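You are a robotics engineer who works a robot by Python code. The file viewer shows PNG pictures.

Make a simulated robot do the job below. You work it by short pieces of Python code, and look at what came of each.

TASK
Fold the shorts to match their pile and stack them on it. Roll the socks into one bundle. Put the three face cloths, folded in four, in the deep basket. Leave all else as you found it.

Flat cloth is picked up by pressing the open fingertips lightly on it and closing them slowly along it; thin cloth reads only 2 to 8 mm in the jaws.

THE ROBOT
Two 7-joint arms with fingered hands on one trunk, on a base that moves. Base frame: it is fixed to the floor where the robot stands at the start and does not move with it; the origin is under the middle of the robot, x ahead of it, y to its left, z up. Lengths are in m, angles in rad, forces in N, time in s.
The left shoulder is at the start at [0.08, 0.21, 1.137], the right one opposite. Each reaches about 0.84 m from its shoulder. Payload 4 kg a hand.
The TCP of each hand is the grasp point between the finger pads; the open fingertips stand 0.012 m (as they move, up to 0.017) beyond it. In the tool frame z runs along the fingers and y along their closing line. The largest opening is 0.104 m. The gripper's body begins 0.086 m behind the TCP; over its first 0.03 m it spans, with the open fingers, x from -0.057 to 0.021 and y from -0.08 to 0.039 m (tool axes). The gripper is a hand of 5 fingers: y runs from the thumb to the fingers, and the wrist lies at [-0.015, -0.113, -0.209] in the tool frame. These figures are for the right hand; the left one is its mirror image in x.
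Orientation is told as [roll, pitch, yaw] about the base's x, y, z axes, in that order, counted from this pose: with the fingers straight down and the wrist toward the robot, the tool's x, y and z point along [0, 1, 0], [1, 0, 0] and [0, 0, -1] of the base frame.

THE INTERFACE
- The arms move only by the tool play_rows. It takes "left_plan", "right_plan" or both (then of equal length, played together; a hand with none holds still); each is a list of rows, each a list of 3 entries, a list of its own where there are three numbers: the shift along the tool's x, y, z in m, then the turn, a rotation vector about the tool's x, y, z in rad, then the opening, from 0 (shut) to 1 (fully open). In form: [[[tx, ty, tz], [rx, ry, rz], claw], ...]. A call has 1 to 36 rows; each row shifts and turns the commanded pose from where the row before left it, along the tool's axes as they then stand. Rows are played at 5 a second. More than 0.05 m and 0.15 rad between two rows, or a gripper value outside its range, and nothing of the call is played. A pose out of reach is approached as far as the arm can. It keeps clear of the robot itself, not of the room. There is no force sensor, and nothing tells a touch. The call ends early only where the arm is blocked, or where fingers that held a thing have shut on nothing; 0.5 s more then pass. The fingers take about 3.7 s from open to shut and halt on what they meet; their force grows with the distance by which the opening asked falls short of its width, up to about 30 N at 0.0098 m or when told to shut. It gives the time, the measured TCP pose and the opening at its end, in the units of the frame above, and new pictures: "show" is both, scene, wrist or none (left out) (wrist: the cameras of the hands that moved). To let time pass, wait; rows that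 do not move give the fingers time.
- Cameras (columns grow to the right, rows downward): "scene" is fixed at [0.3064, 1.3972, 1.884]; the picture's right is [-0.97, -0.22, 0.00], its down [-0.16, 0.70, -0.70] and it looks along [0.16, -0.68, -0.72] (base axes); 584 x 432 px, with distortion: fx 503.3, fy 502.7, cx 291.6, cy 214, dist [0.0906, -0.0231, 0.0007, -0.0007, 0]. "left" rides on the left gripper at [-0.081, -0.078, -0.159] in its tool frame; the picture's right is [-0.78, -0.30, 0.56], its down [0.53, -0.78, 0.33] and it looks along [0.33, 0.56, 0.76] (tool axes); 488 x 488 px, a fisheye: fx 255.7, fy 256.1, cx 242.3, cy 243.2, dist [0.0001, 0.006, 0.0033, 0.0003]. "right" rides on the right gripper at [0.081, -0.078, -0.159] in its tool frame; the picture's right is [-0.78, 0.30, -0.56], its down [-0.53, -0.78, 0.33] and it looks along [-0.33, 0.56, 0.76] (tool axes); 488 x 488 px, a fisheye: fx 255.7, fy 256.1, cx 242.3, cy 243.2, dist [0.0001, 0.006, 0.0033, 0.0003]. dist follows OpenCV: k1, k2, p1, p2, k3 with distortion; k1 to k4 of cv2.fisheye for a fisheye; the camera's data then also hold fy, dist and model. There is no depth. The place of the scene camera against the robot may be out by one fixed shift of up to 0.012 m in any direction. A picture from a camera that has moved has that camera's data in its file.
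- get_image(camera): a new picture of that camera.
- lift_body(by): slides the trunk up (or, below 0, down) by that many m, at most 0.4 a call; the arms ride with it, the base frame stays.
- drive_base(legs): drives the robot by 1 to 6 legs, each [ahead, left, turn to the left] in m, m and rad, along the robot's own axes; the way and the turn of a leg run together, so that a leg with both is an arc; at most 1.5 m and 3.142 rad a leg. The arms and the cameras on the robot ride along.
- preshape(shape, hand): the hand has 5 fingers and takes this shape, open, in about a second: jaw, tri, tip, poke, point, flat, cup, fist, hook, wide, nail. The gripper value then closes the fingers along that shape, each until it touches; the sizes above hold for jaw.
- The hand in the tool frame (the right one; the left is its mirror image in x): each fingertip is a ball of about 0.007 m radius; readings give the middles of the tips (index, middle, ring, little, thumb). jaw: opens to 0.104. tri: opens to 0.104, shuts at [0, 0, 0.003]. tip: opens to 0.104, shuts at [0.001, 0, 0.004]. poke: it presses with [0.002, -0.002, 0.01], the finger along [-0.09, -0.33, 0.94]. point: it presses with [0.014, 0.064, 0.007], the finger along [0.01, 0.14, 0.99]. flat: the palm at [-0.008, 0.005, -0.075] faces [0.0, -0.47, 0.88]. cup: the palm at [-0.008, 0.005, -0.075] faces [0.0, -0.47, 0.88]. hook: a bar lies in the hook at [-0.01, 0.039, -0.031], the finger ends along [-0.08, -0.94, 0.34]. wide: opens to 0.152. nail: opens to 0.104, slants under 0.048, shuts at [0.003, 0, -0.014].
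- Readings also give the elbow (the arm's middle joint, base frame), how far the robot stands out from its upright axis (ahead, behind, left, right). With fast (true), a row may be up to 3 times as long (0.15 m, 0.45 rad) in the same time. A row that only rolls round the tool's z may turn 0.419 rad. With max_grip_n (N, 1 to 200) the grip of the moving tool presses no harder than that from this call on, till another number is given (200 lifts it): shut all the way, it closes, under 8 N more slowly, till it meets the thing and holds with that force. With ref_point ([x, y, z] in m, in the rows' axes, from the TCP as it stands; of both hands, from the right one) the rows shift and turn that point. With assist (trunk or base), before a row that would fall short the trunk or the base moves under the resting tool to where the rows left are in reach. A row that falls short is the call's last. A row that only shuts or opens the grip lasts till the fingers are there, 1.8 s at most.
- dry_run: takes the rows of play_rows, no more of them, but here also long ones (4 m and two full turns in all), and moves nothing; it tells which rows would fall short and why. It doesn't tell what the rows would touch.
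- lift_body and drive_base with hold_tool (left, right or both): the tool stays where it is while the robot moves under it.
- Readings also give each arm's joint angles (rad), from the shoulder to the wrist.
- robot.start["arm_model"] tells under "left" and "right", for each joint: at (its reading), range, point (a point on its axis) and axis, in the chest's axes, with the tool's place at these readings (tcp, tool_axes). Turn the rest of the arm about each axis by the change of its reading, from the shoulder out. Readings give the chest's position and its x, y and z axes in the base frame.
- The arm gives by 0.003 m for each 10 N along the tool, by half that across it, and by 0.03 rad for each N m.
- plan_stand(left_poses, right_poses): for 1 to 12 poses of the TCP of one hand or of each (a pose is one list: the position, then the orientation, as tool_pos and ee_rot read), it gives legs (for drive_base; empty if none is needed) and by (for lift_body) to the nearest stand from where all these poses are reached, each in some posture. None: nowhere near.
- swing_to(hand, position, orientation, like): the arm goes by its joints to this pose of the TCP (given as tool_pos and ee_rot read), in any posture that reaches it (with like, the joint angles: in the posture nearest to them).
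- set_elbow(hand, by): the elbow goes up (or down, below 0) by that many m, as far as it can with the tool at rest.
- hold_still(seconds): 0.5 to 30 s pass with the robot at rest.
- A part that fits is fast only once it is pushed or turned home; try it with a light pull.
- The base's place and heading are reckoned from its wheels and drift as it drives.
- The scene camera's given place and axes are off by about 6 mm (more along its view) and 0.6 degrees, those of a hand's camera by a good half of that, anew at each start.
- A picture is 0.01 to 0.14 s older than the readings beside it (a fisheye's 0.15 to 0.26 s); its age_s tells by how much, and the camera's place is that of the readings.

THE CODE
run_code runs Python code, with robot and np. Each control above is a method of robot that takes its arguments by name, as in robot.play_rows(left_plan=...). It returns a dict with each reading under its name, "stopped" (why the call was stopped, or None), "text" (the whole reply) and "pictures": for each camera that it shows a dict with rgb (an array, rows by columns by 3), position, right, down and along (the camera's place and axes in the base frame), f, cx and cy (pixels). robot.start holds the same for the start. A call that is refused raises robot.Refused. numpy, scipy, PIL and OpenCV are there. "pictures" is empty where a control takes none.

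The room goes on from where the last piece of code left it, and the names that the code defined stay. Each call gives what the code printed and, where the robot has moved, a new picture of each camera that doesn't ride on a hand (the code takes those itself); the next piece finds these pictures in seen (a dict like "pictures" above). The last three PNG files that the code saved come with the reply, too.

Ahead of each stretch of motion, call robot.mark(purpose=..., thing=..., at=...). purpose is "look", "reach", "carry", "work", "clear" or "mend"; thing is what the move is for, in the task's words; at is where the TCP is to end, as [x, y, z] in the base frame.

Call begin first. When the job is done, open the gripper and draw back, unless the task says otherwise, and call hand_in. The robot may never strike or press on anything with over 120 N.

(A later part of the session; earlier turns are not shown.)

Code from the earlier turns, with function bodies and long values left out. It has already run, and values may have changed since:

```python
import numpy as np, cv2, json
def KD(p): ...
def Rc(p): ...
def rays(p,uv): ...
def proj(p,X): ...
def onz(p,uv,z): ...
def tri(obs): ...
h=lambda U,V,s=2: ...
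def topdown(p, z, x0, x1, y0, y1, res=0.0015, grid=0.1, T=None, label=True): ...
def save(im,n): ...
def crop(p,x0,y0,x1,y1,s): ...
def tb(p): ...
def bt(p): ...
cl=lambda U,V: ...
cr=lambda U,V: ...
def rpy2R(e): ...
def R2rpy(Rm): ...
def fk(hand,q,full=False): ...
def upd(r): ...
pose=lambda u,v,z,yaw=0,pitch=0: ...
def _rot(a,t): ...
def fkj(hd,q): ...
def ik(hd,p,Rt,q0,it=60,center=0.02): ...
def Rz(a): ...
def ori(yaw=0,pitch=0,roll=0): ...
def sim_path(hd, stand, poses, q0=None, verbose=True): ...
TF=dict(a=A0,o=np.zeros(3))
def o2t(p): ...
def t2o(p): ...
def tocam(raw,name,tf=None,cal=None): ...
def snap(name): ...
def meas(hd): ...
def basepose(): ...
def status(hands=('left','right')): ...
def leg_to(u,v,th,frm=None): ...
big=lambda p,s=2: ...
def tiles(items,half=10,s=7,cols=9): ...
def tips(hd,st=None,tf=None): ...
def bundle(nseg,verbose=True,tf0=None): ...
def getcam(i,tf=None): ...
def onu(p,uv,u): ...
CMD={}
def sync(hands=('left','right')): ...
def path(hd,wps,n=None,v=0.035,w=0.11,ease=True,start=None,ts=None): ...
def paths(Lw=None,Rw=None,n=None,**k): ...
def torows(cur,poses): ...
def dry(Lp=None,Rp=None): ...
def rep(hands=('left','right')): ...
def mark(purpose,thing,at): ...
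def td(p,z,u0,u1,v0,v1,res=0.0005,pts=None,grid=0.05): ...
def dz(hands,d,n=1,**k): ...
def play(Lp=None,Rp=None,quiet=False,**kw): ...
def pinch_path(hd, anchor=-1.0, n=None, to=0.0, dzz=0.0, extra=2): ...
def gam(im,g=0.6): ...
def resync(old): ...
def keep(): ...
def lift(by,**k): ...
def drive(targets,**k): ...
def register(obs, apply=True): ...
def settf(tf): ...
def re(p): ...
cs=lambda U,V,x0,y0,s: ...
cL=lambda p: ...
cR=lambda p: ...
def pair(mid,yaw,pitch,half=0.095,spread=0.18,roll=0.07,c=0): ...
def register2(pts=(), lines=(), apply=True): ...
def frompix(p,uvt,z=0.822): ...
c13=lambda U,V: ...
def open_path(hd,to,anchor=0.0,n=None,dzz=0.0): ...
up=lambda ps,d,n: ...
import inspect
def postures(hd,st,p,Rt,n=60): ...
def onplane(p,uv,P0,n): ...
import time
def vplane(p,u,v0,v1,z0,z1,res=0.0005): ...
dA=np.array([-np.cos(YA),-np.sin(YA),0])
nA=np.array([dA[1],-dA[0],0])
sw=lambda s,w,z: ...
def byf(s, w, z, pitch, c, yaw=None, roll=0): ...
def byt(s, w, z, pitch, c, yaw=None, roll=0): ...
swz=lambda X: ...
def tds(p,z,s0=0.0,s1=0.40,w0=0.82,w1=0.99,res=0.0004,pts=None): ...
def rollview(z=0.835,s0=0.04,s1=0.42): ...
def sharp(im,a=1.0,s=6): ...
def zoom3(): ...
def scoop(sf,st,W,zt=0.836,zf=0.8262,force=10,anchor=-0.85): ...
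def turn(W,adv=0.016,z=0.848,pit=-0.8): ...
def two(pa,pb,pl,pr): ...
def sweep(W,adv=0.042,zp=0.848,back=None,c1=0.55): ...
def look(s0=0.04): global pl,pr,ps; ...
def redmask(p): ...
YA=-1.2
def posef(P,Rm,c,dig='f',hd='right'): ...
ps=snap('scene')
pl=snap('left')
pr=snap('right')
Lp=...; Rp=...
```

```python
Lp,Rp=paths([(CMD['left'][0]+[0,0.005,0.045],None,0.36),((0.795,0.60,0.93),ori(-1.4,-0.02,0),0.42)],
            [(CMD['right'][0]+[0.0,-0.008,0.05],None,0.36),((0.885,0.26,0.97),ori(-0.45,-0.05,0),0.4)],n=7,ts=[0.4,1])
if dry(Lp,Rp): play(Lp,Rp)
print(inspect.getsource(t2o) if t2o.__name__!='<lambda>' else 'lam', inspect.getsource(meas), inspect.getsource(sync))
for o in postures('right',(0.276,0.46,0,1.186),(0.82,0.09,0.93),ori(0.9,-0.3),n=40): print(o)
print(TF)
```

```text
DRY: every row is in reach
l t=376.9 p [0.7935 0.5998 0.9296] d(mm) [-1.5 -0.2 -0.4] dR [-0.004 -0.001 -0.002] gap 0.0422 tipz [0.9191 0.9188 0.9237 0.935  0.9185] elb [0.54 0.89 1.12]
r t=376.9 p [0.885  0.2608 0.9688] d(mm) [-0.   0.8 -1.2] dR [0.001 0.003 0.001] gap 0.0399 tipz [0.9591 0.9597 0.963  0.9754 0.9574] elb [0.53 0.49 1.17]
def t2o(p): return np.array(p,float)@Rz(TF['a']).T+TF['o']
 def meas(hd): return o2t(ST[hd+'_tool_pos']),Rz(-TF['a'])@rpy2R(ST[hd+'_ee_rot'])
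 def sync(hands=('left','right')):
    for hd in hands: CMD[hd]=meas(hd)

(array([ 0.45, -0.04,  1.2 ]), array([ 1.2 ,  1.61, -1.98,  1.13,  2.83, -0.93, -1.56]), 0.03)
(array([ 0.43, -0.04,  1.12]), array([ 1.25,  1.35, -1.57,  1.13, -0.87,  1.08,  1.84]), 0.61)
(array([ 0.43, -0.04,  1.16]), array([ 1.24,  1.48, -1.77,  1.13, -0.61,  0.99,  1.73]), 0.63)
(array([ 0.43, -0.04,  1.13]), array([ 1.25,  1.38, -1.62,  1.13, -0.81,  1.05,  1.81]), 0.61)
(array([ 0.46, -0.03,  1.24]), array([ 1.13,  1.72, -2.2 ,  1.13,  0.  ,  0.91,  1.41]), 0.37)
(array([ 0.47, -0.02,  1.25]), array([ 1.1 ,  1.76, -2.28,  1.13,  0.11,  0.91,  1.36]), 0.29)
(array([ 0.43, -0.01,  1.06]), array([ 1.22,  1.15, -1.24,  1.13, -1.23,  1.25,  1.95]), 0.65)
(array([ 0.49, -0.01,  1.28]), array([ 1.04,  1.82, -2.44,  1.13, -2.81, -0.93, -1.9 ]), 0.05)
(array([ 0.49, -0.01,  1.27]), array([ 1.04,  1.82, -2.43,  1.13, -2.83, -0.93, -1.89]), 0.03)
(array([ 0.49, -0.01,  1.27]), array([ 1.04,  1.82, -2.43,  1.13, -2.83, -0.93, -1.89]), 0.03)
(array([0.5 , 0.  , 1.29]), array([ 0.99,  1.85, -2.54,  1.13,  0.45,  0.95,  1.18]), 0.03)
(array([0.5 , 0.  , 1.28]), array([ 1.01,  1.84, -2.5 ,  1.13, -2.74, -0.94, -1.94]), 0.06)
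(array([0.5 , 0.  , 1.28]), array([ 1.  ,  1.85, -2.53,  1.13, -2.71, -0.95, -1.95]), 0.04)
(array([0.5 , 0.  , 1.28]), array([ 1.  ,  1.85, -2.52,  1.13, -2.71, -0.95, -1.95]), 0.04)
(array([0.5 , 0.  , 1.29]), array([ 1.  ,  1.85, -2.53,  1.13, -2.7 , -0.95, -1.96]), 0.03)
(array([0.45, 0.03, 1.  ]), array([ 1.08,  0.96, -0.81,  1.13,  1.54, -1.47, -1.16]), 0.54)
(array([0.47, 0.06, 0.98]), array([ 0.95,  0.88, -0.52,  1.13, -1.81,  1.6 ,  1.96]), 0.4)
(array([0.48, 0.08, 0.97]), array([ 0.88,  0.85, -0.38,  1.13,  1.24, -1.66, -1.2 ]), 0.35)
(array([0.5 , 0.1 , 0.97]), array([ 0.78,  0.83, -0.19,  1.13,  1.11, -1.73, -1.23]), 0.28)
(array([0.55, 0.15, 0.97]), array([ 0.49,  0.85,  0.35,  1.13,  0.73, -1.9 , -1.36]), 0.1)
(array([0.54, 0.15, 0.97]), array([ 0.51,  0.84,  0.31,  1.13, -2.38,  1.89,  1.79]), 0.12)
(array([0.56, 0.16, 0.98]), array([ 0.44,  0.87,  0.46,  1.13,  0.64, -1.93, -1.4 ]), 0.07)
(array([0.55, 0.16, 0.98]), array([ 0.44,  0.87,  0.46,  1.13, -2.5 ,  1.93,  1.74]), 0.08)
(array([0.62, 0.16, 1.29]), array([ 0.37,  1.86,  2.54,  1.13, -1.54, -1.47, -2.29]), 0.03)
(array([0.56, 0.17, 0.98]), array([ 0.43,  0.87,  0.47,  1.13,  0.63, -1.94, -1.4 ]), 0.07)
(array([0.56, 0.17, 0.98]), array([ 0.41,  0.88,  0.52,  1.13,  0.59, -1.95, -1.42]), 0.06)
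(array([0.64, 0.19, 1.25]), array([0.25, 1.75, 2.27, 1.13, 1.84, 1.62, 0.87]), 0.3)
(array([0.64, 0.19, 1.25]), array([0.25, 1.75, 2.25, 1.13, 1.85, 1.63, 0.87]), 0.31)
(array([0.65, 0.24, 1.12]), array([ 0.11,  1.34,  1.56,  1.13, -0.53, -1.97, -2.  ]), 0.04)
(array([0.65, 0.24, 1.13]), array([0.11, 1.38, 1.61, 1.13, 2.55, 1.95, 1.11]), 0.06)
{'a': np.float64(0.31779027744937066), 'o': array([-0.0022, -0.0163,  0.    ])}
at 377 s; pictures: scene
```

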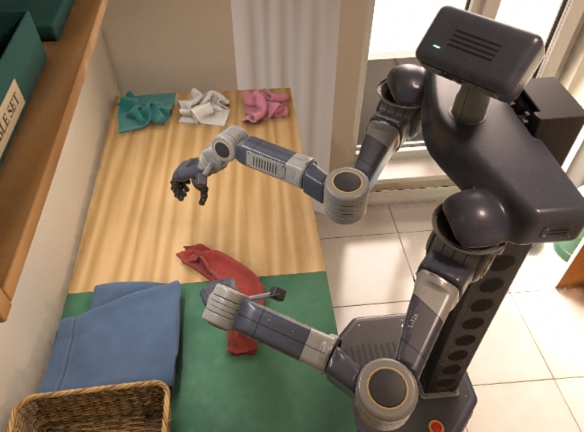

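```python
def swing(hd,p,yaw,pitch=0,roll=0,like=None):
    k=dict(hand=hd,position=[float(x) for x in t2o(p)],orientation=[float(roll),float(pitch),float(yaw+TF['a'])])
    if like is not None: k['like']=[float(x) for x in like]
    r=upd(robot.swing_to(**k)); sync([hd]); print(r['stopped']); status([hd])
mark('clear','socks',(0.83,0.10,0.95))
try: swing('right',(0.83,0.10,0.95),0.9,-0.3,0,like=[1.2,1.2,-1.3,1.13,1.95,-1.2,-1.2])
except robot.Refused as e: print('refused',e)
```

```text
None
t 383.4 stopped None base [0.276  0.4594 0.0032 1.186 ]
  right [0.8305 0.0998 0.9501] rpy [ 0.    -0.297  0.9  ] gap 0.0399 elbow [ 0.44 -0.02  1.08] q [ 1.22  1.24 -1.31  1.15  2.   -1.2  -1.16]
at 383 s; pictures: scene
```

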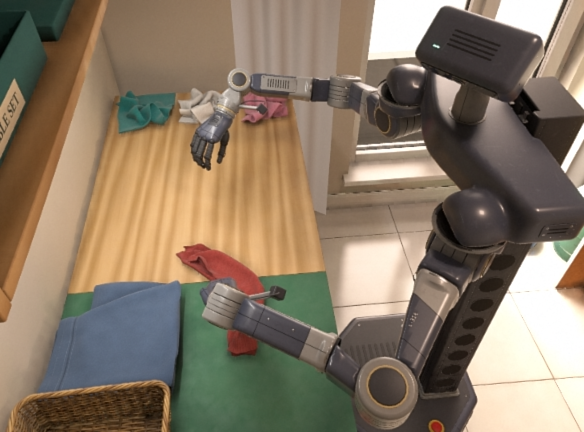

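```python
mark('reach','socks',(0.86,0.365,0.91))
Lp=path('left',[((0.80,0.48,0.93),ori(-1.15,0,0),0.48),((0.855,0.375,0.915),ori(-0.85,0.0,0),0.52)],n=9)
if dry(Lp,None): play(Lp,None)
ps=snap('scene'); pl=snap('left'); pr=snap('right')
save(gam(np.vstack([td(pl,0.826,0.68,0.96,0.26,0.70,0.0005),td(ps,0.826,0.68,0.96,0.26,0.70,0.0005)]),0.7),'a.png'); save(sharp(gam(crop(pr,20,20,260,260,4),0.65),0.8,8),'b.png'); save(sharp(gam(crop(pl,190,190,430,460,4),0.65),0.8,8),'c.png')
```

```text
DRY: every row is in reach
l t=386.3 p [0.8536 0.3755 0.9146] d(mm) [-1.4  0.5 -0.4] dR [ 0.002 -0.002 -0.004] gap 0.0528 tipz [0.9039 0.9045 0.9076 0.9197 0.9047] elb [0.65 0.73 1.17]
at 386 s; pictures: scene, a.png, b.png, c.png
```

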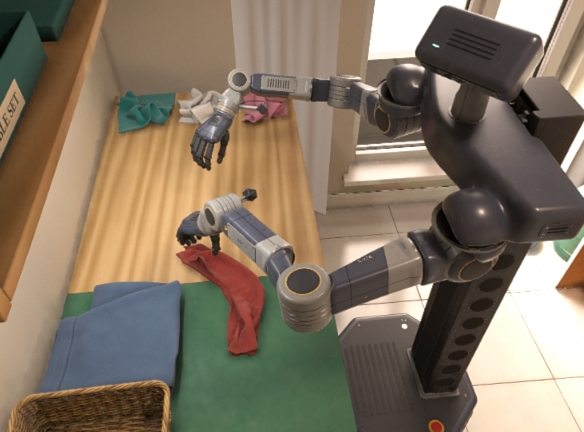

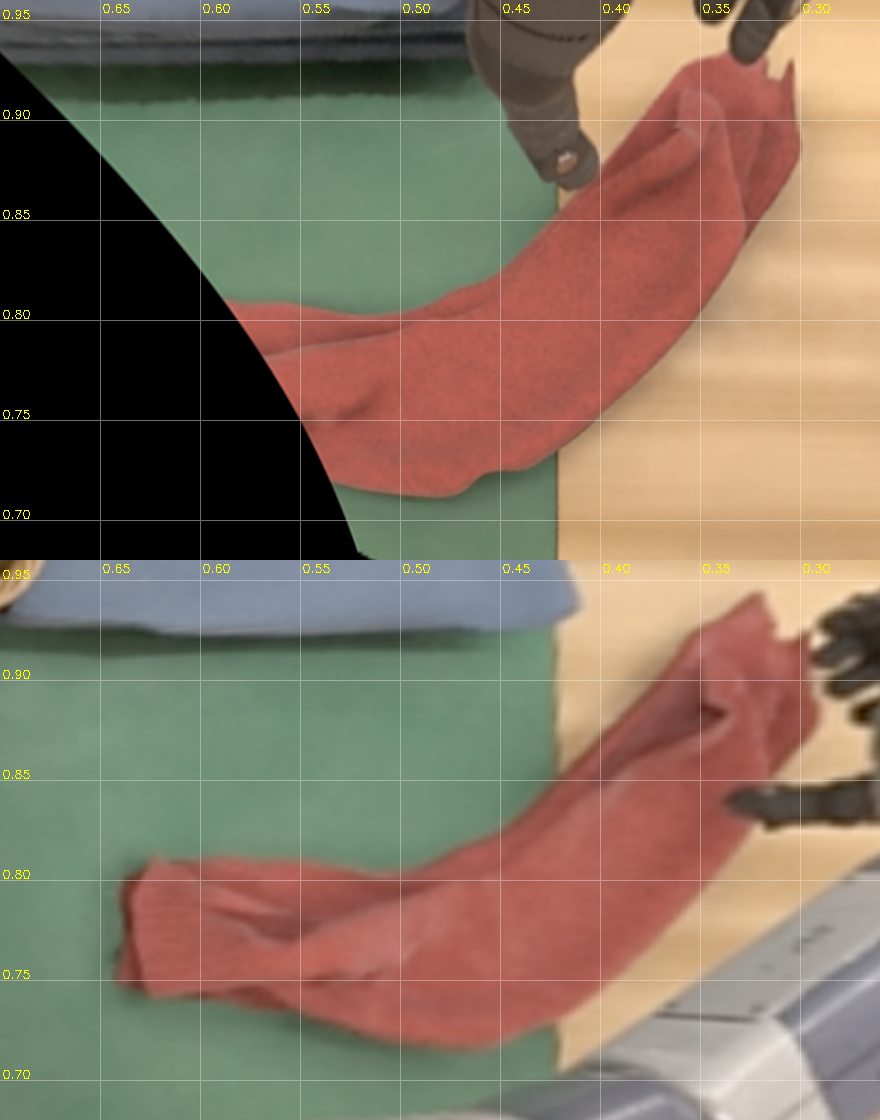

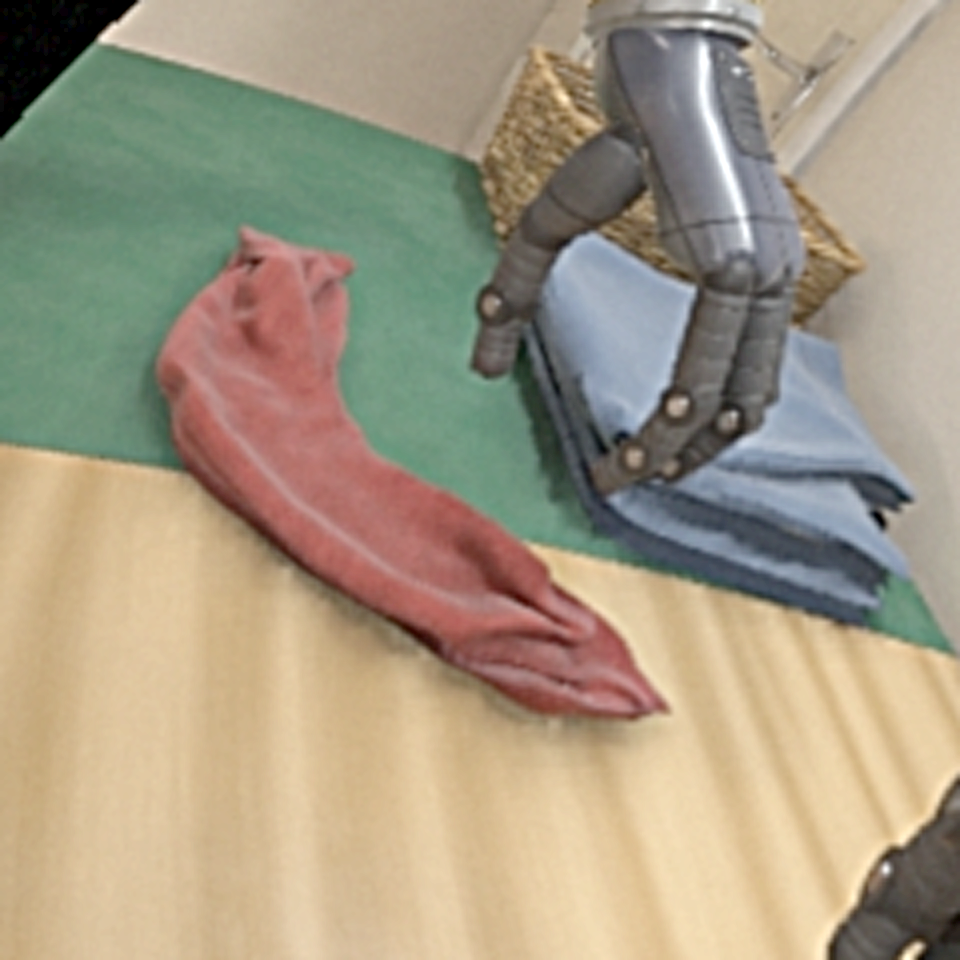

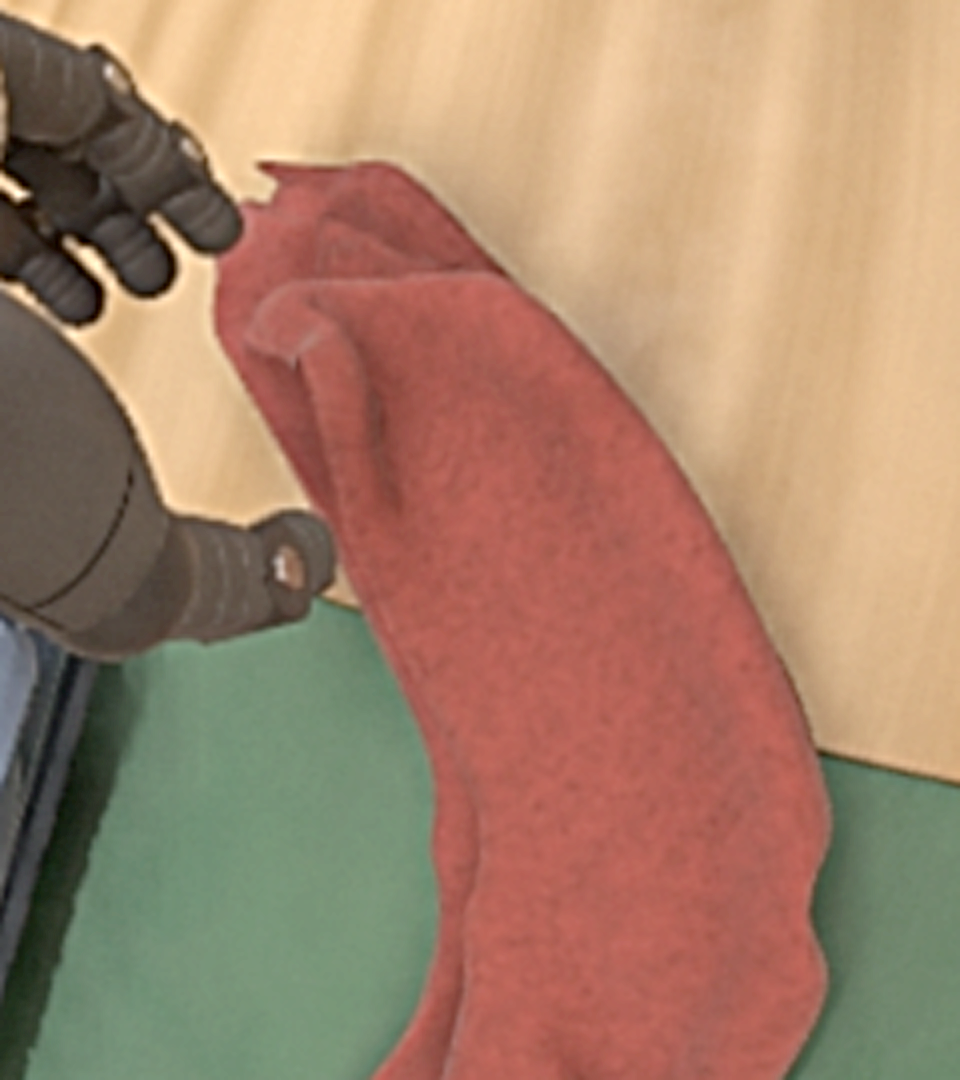

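```python
def frame(yaw):
    global YA,dA,nA
    YA=yaw; dA=np.array([-np.cos(YA),-np.sin(YA),0]); nA=np.array([dA[1],-dA[0],0])
frame(-0.785); W=0.862
mark('work','socks',sw(-0.37,W,0.85))
scoop(-0.455,-0.388,W,zt=0.8315,force=12)
turn(W,adv=0.016,z=0.846,pit=-0.72)
pa=snap('left'); pb=snap('right')
T=swz(tips('left')); s0,z0=T[:2,0].mean(),T[:2,2].mean()
Lp=path('left',[byf(s0+0.002,W,z0+0.002,-0.6,0.2),byf(s0+0.008,W,z0,-0.15,0.25),byf(s0+0.018,W,0.842,0.18,0.32),byf(s0+0.018,W,0.868,0.2,0.42),byf(s0-0.018,W,0.872,0.15,0.46)],n=16,ts=[0.14,0.42,0.64,0.82,1],ease=False)
if dry(Lp,None): play(Lp,None)
def look(sc,wc):
    global ps,pl,pr
    ps=snap('scene'); pl=snap('left'); pr=snap('right')
    save(gam(np.vstack([tds(pl,0.833,sc-0.08,sc+0.22,wc-0.1,wc+0.1,pts=tips('left')),tds(ps,0.833,sc-0.08,sc+0.22,wc-0.1,wc+0.1)]),0.7),'a.png')
    uv=np.array(proj(pr,sw(sc+0.02,wc,0.84)[None]))[0].astype(int); x0=max(0,uv[0]-65); y0=max(0,uv[1]-65)
    save(np.hstack([sharp(gam(crop(pl,190,190,410,418,4),0.6),0.8,8),cv2.resize(sharp(gam(crop(pr,x0,y0,x0+130,y0+130,7),0.6),0.8,10),(912,912))]),'b.png')
look(-0.39,0.865)
```

```text
l t=388.0 p [0.9074 0.3109 0.8347] d(mm) [-0.7 -0.4  1.9] dR [ 0.001 -0.004 -0.002] gap 0.0525 tipz [0.8212 0.8218 0.825  0.8371 0.8264] elb [0.64 0.6  1.12]
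[[-0.455  0.856  0.828]
 [-0.454  0.872  0.829]
 [-0.388  0.861  0.833]]
l t=391.5 p [0.8932 0.3243 0.8342] d(mm) [-0.7 -1.1  3. ] dR [ 0.    -0.003 -0.001] gap 0.0 tipz [0.8225 0.822  0.826  0.839  0.8242] elb [0.65 0.63 1.12]
[[-0.406  0.855  0.83 ]
 [-0.407  0.872  0.829]
 [-0.392  0.86   0.831]]
DRY: every row is in reach
l t=393.6 p [0.8813 0.3373 0.8457] d(mm) [-1.3  0.7 -0.3] dR [ 0.003 -0.002 -0.   ] gap 0.0 tipz [0.8374 0.8383 0.8378 0.8479 0.8289] elb [0.54 0.74 0.96]
[[-0.391  0.855  0.844]
 [-0.392  0.873  0.845]
 [-0.38   0.861  0.836]]
DRY: every row is in reach
l t=397.3 p [0.8763 0.3413 0.8797] d(mm) [-1.4 -0.2 -0.9] dR [ 0.002  0.005 -0.003] gap 0.0472 tipz [0.8638 0.864  0.8672 0.8787 0.8744] elb [0.65 0.65 1.17]
at 397 s; pictures: scene, a.png, b.png
```

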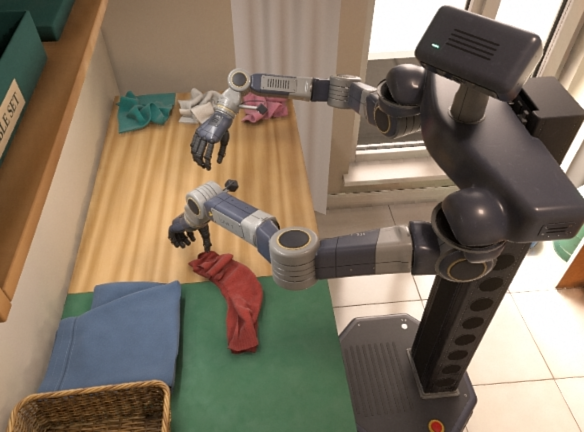

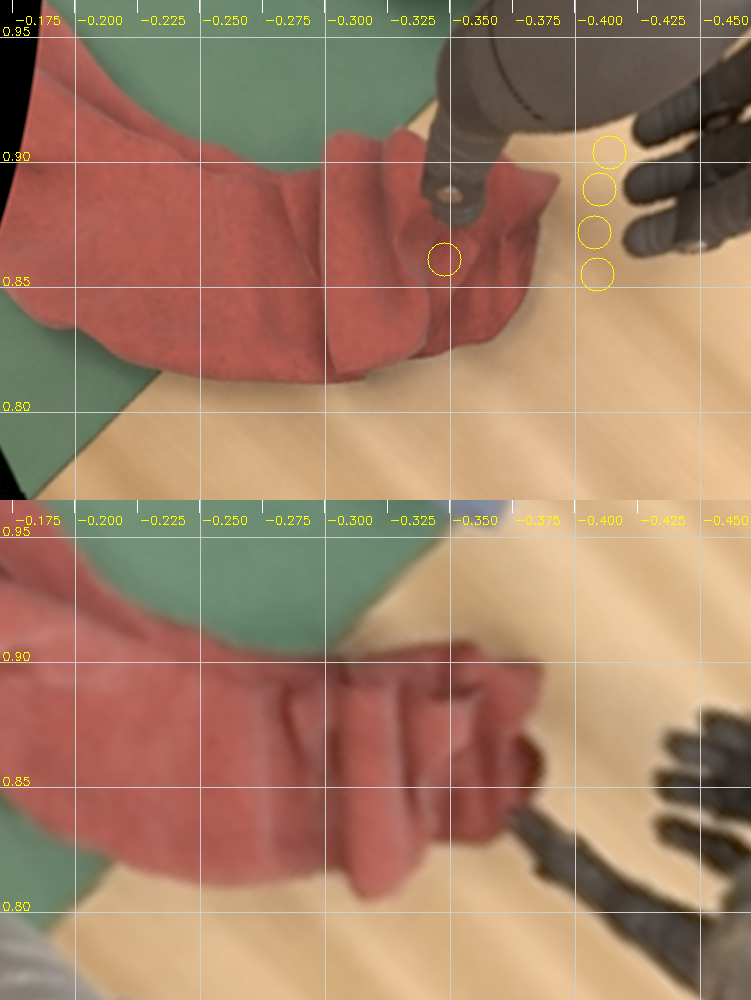

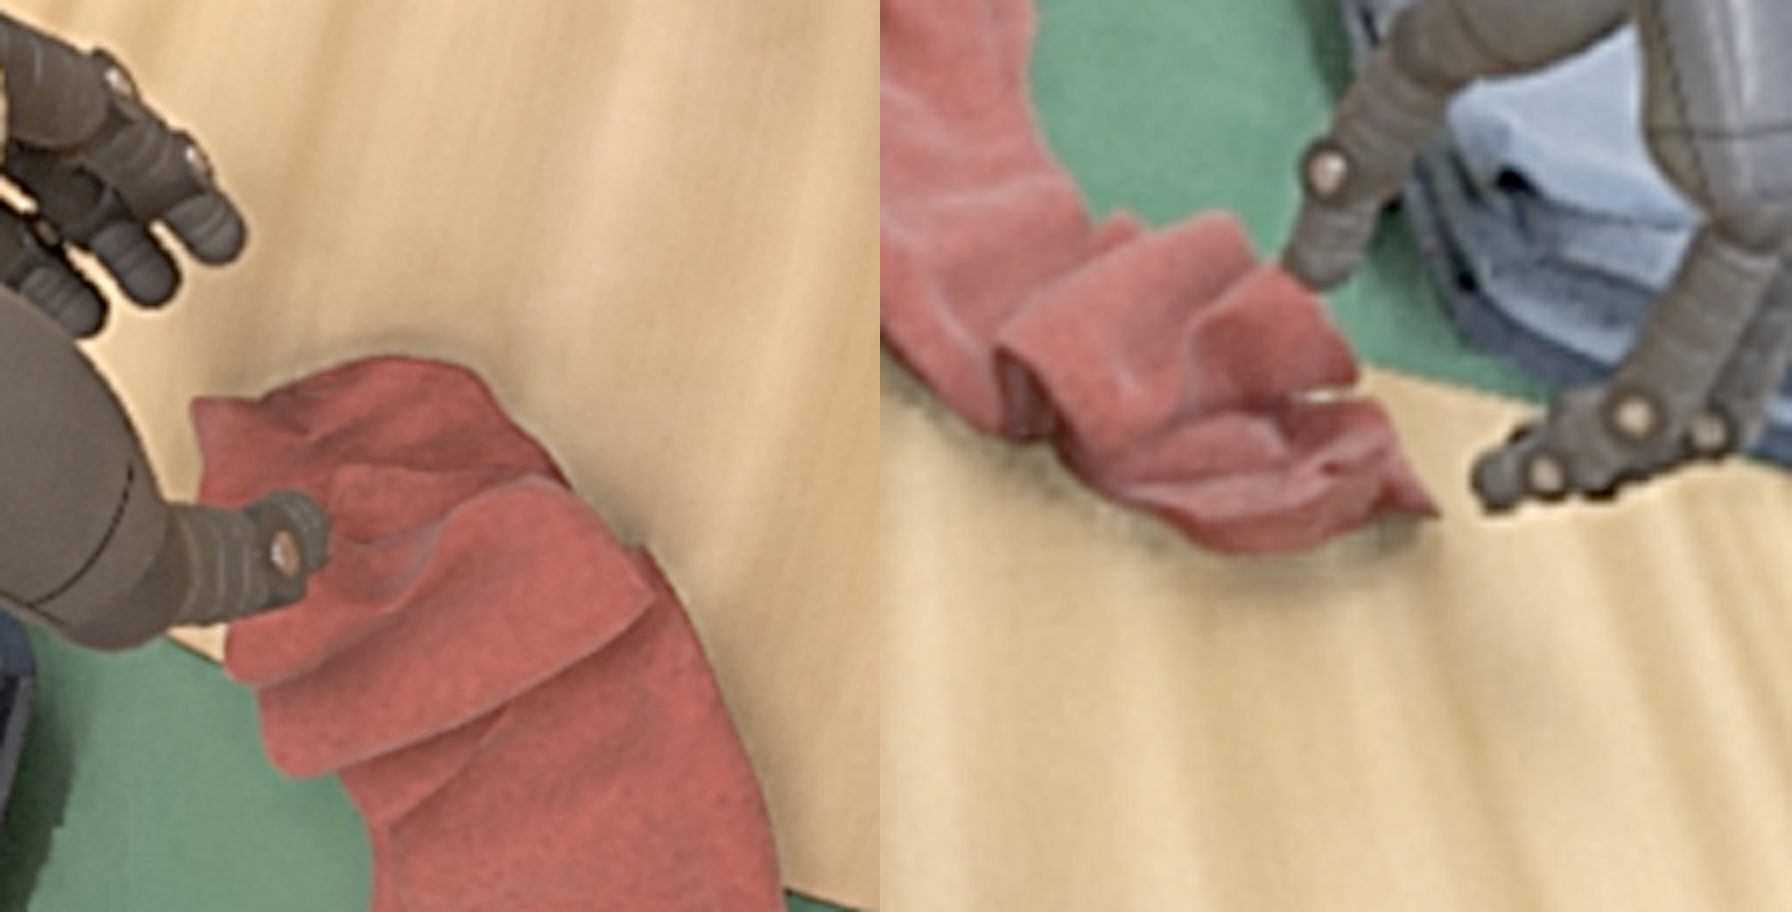

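```python
mark('mend','socks',sw(-0.37,0.86,0.832))
W=0.860
Lp=path('left',[(sw(-0.371,W,0.86),ori(YA,0.05,0),0.53),(sw(-0.371,W,0.8305),ori(YA,0.03,0),0.53)],n=5); play(Lp,None); print(swz(tips('left'))[[0,1,4]])
pa=snap('left'); pb=snap('right')
def near(p,X,r=65,s=7):
    uv=np.array(proj(p,np.array(X)[None]))[0].astype(int); H_,W_=p['rgb'].shape[:2]; x0=int(np.clip(uv[0]-r,0,W_-2*r)); y0=int(np.clip(uv[1]-r,0,H_-2*r))
    return sharp(gam(crop(p,x0,y0,x0+2*r,y0+2*r,s),0.6),0.8,1.5*s)
save(np.hstack([near(pa,meas('left')[0],105,4),near(pb,meas('left')[0],60,7)]),'a.png')
```

```text
l t=398.7 p [0.8693 0.3463 0.8334] d(mm) [-1.   0.2  2.9] dR [-0.    -0.003 -0.004] gap 0.0545 tipz [0.821  0.821  0.824  0.8372 0.8249] elb [0.65 0.68 1.15]
[[-0.405  0.853  0.828]
 [-0.404  0.87   0.828]
 [-0.336  0.861  0.832]]
at 399 s; pictures: scene, a.png
```

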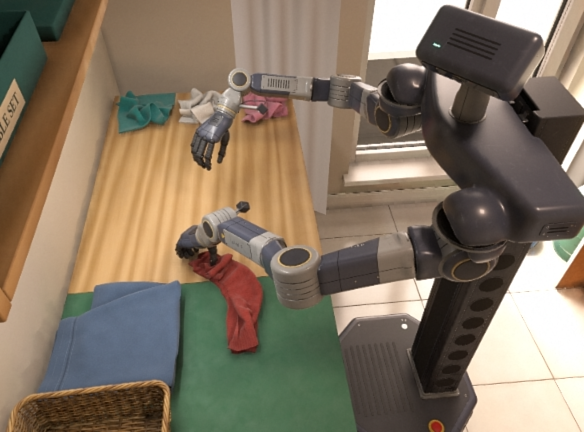

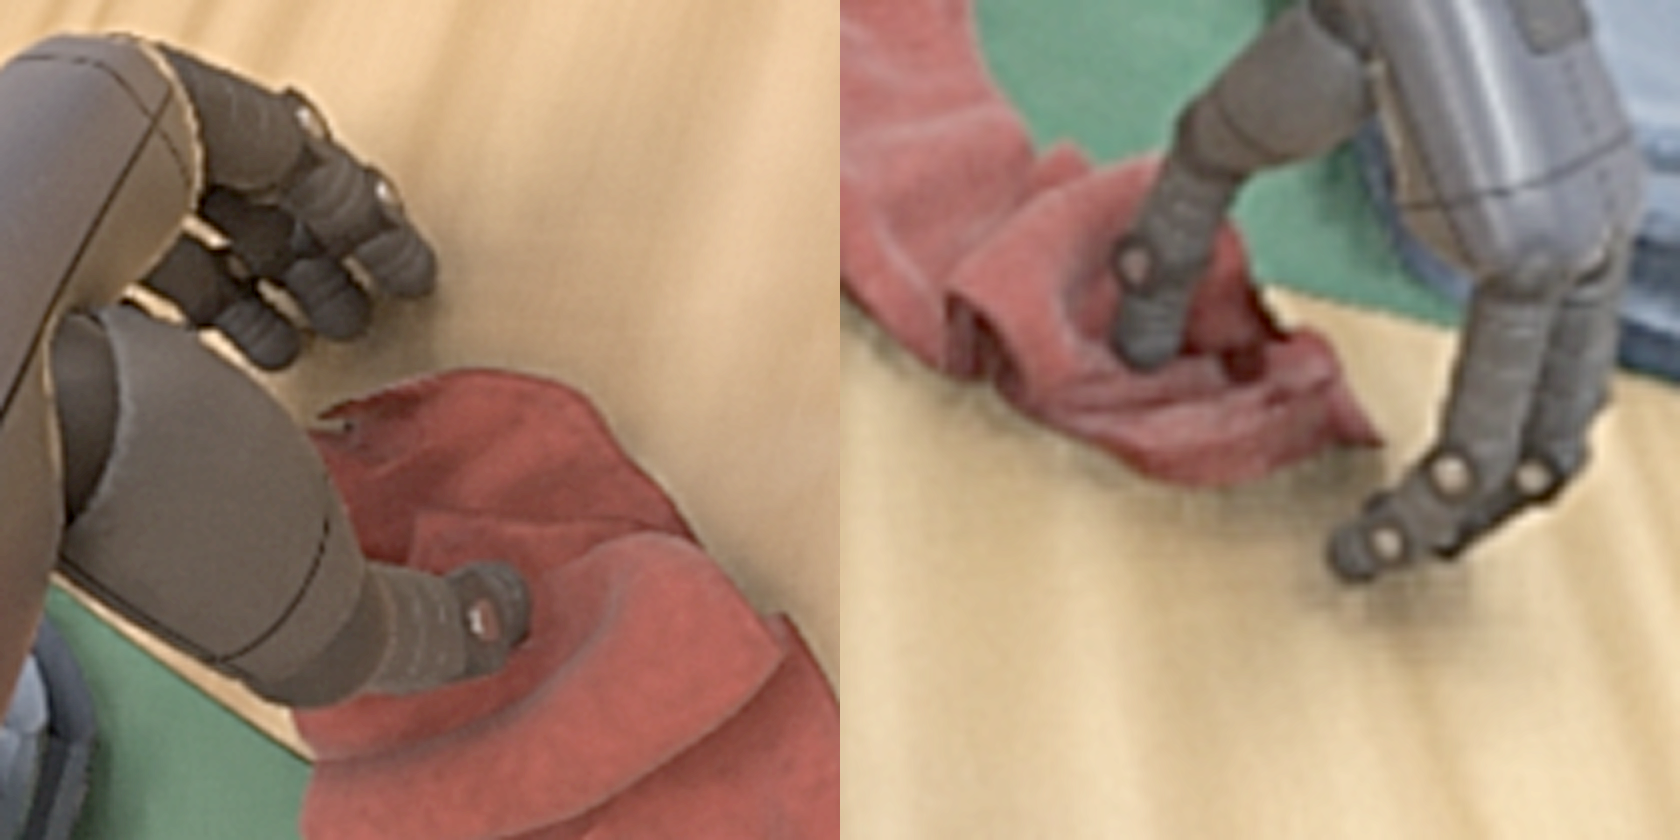

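```python
Lp=path('left',[(sw(-0.371,W,0.8295),ori(YA,0.0,0),0.51)],n=1,ease=False); play(Lp,None,quiet=True)
Lp=pinch_path('left',0.0,n=12); play(Lp,None,max_grip_n=14); print(swz(tips('left'))[[0,1,4]])
pa=snap('left'); pb=snap('right')
save(np.hstack([near(pa,meas('left')[0],105,4),near(pb,meas('left')[0],60,7)]),'a.png')
```

```text
l t=406.8 p [0.8701 0.3464 0.8336] d(mm) [-0.2  0.3  4.1] dR [-0.001 -0.001 -0.003] gap 0.0053 tipz [0.8223 0.8219 0.8266 0.8387 0.8245] elb [0.65 0.68 1.15]
[[-0.381  0.854  0.829]
 [-0.381  0.871  0.829]
 [-0.363  0.86   0.831]]
at 407 s; pictures: scene, a.png
```

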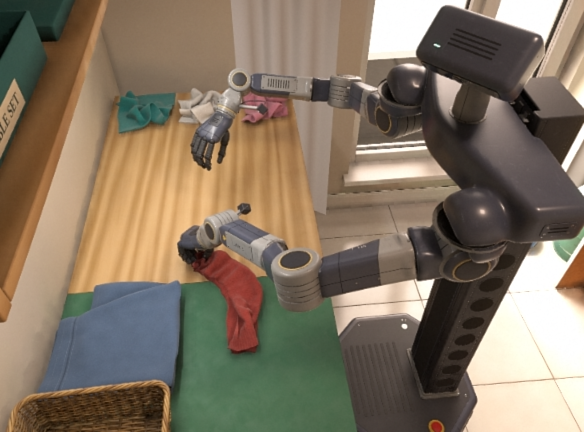

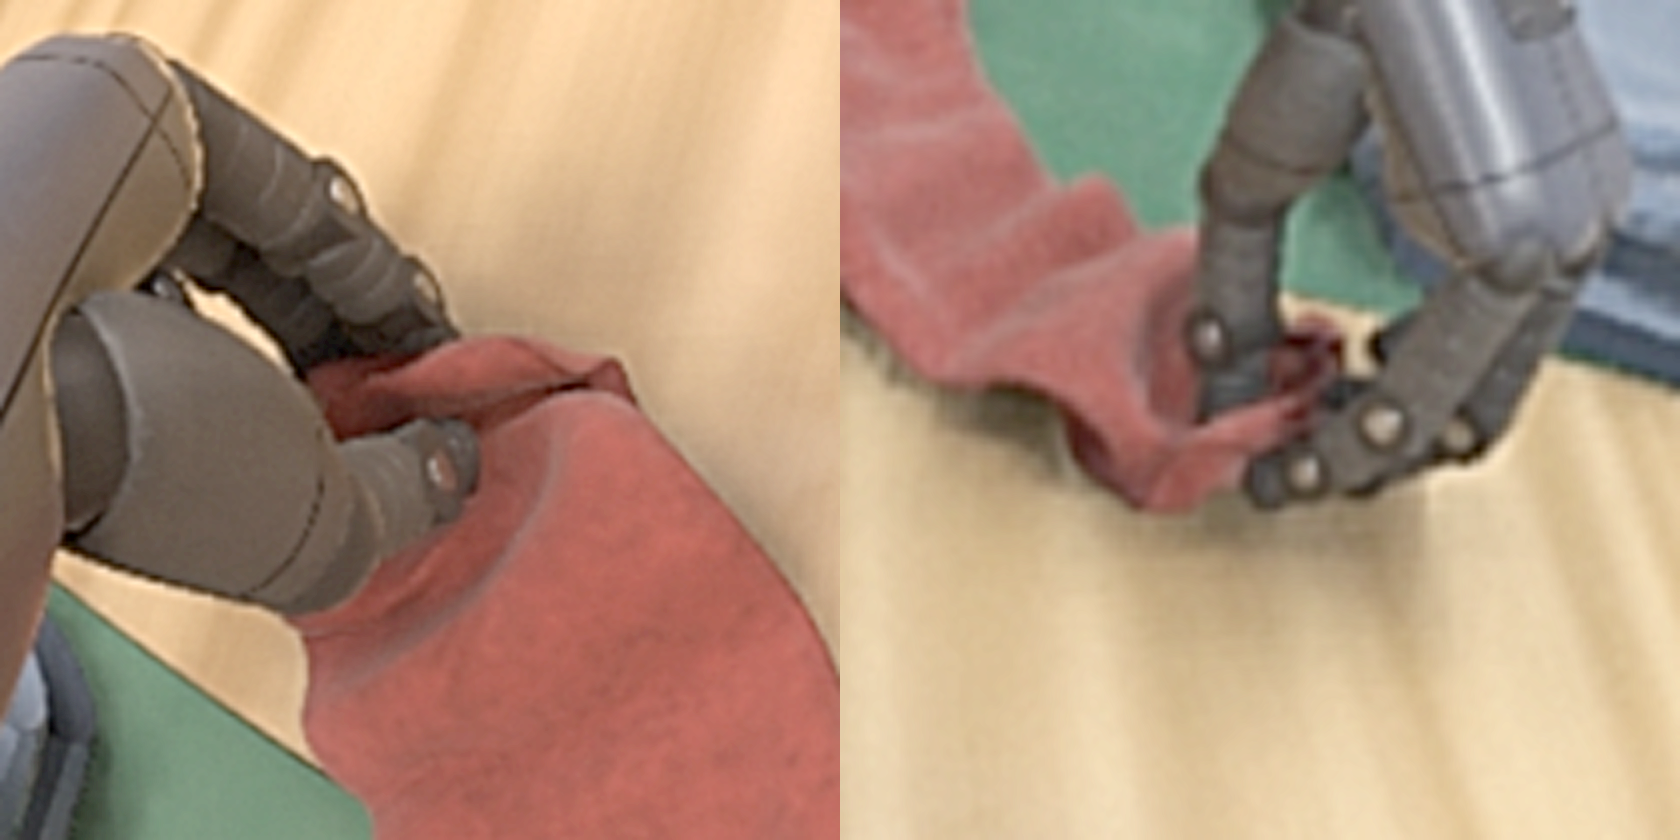

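```python
mark('work','socks',sw(-0.36,W,0.846))
Lp=path('left',[(sw(-0.398,W,0.8305),None,0)],n=3); play(Lp,None,quiet=True)
pa=snap('left'); pb=snap('right'); Xa=meas('left')[0]
turn(W,adv=0.035,z=0.847,pit=-0.72)
pl=snap('left'); pr=snap('right')
save(np.vstack([np.hstack([near(pa,Xa,105,3),near(pb,Xa,63,5)]),np.hstack([near(pl,meas('left')[0],105,3),near(pr,meas('left')[0],63,5)])]),'a.png')
```

```text
DRY: every row is in reach
l t=410.3 p [0.8637 0.3524 0.8465] d(mm) [-0.9  0.6 -0.5] dR [ 0.002 -0.    -0.   ] gap 0.005 tipz [0.843  0.8429 0.8425 0.8531 0.8348] elb [0.53 0.76 0.96]
[[-0.373  0.854  0.85 ]
 [-0.372  0.871  0.85 ]
 [-0.358  0.858  0.842]]
at 410 s; pictures: scene, a.png
```

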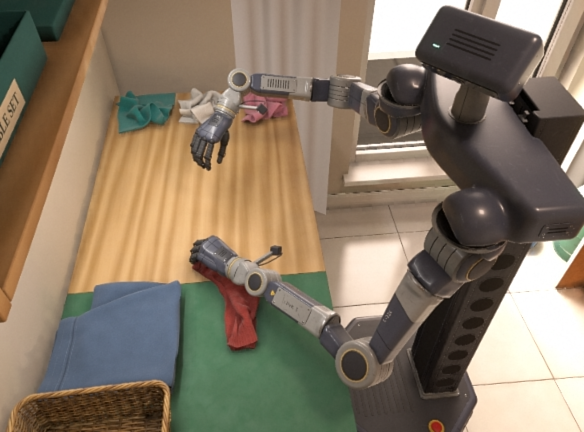

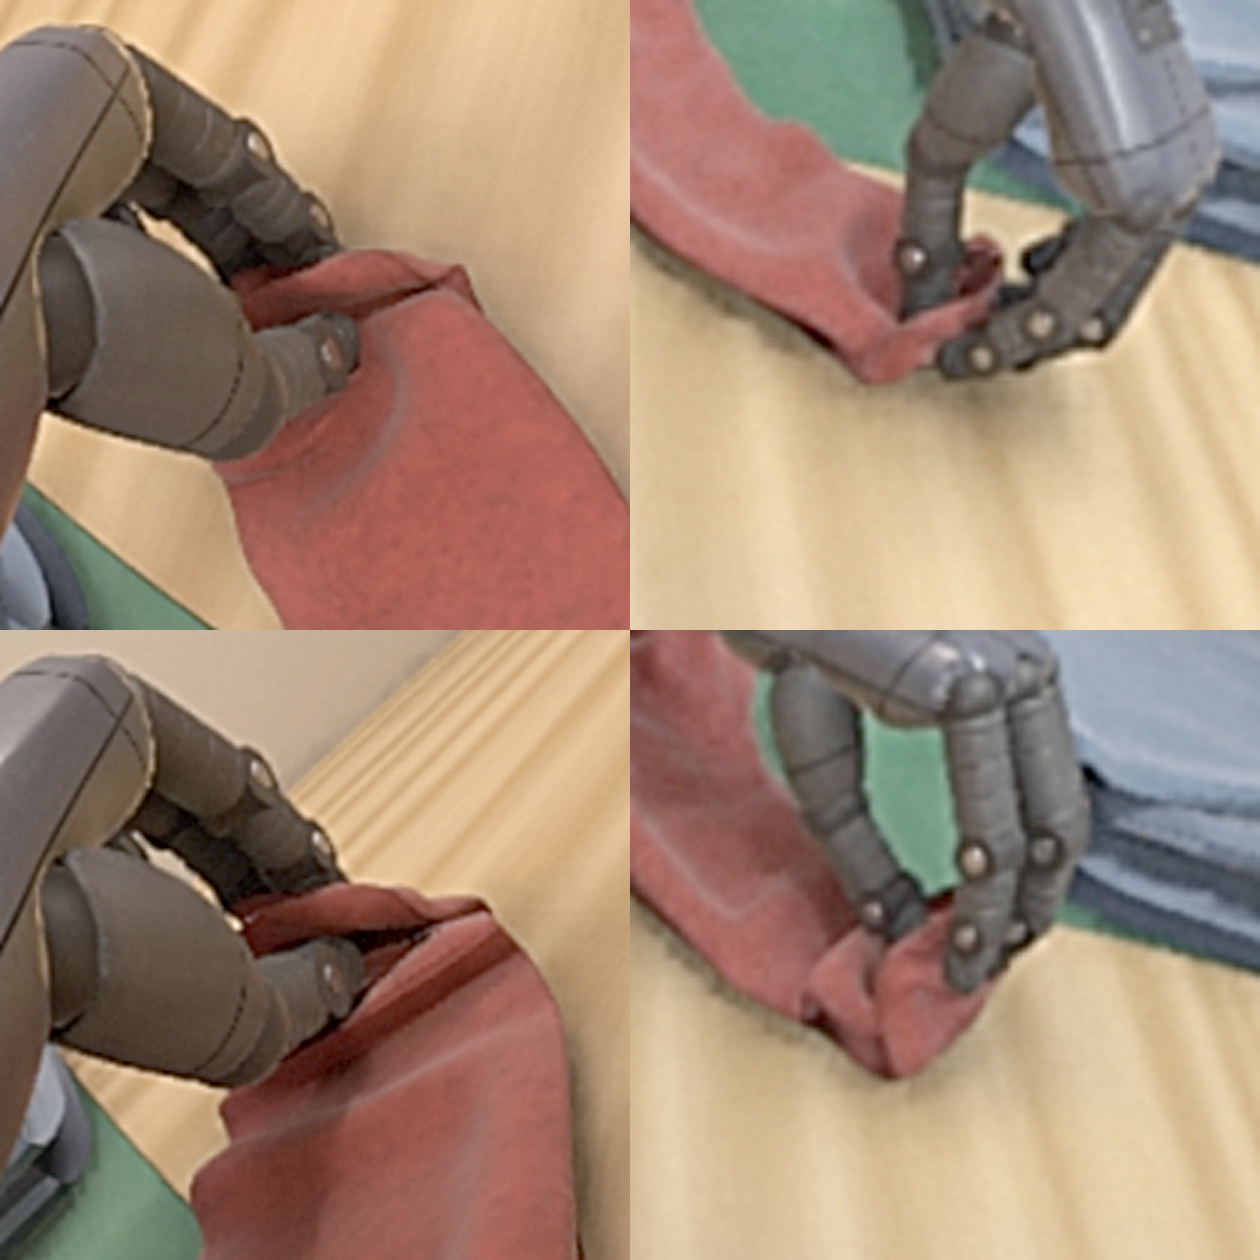

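```python
Lp=path('left',[(sw(-0.366,W,0.868),ori(YA,-0.72,0),0),(sw(-0.345,W,0.868),ori(YA,-0.72,0),0),(sw(-0.338,W,0.85),ori(YA,-0.72,0),0)],n=8); play(Lp,None)
pa=snap('left'); pb=snap('right'); Xa=meas('left')[0]
save(np.hstack([near(pa,Xa,105,4),near(pb,Xa,60,7)]),'a.png')
```

```text
l t=412.2 p [0.8449 0.3697 0.8498] d(mm) [-2.   0.3 -0.2] dR [ 0.002 -0.    -0.   ] gap 0.005 tipz [0.8463 0.8462 0.8458 0.8564 0.8381] elb [0.51 0.78 0.95]
at 412 s; pictures: scene, a.png
```

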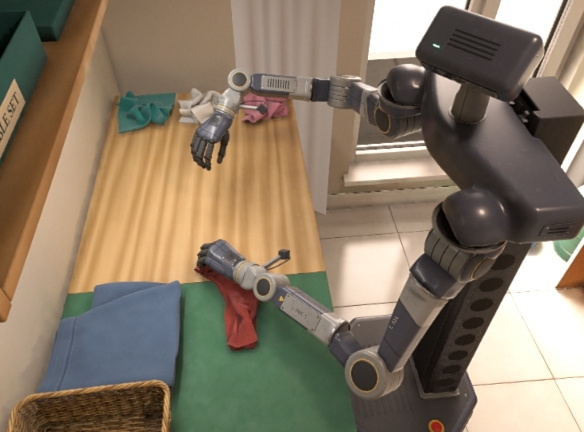

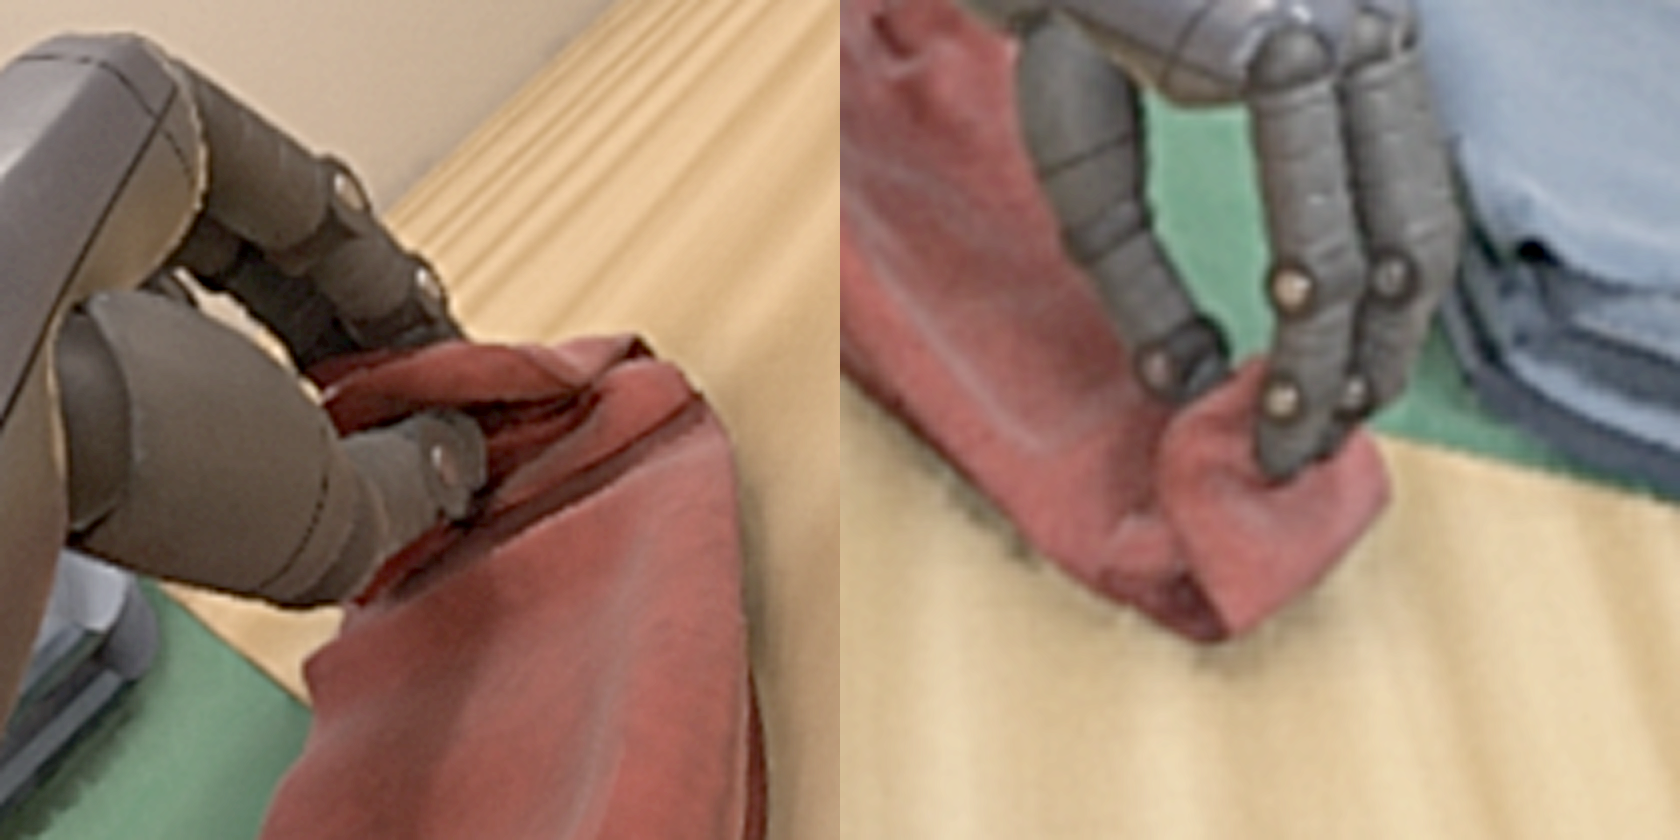

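```python
T=swz(tips('left')); s0,z0=T[:2,0].mean(),T[:2,2].mean(); print(s0,z0)
Lp=path('left',[byf(s0+0.001,W,z0+0.001,-0.6,0.16),byf(s0+0.004,W,z0-0.003,-0.15,0.2),byf(s0+0.007,W,0.838,0.2,0.28),byf(s0+0.005,W,0.866,0.2,0.42),byf(s0-0.035,W,0.872,0.12,0.5)],n=16,ts=[0.14,0.42,0.64,0.82,1],ease=False)
if dry(Lp,None): play(Lp,None)
look(-0.35,0.865)
```

```text
-0.347 0.853
DRY: every row is in reach
l t=416.1 p [0.8544 0.3606 0.8787] d(mm) [-0.8 -0.6 -1.2] dR [ 0.001  0.001 -0.003] gap 0.0512 tipz [0.8637 0.8637 0.8675 0.8798 0.8728] elb [0.66 0.68 1.19]
at 416 s; pictures: scene, a.png, b.png
```

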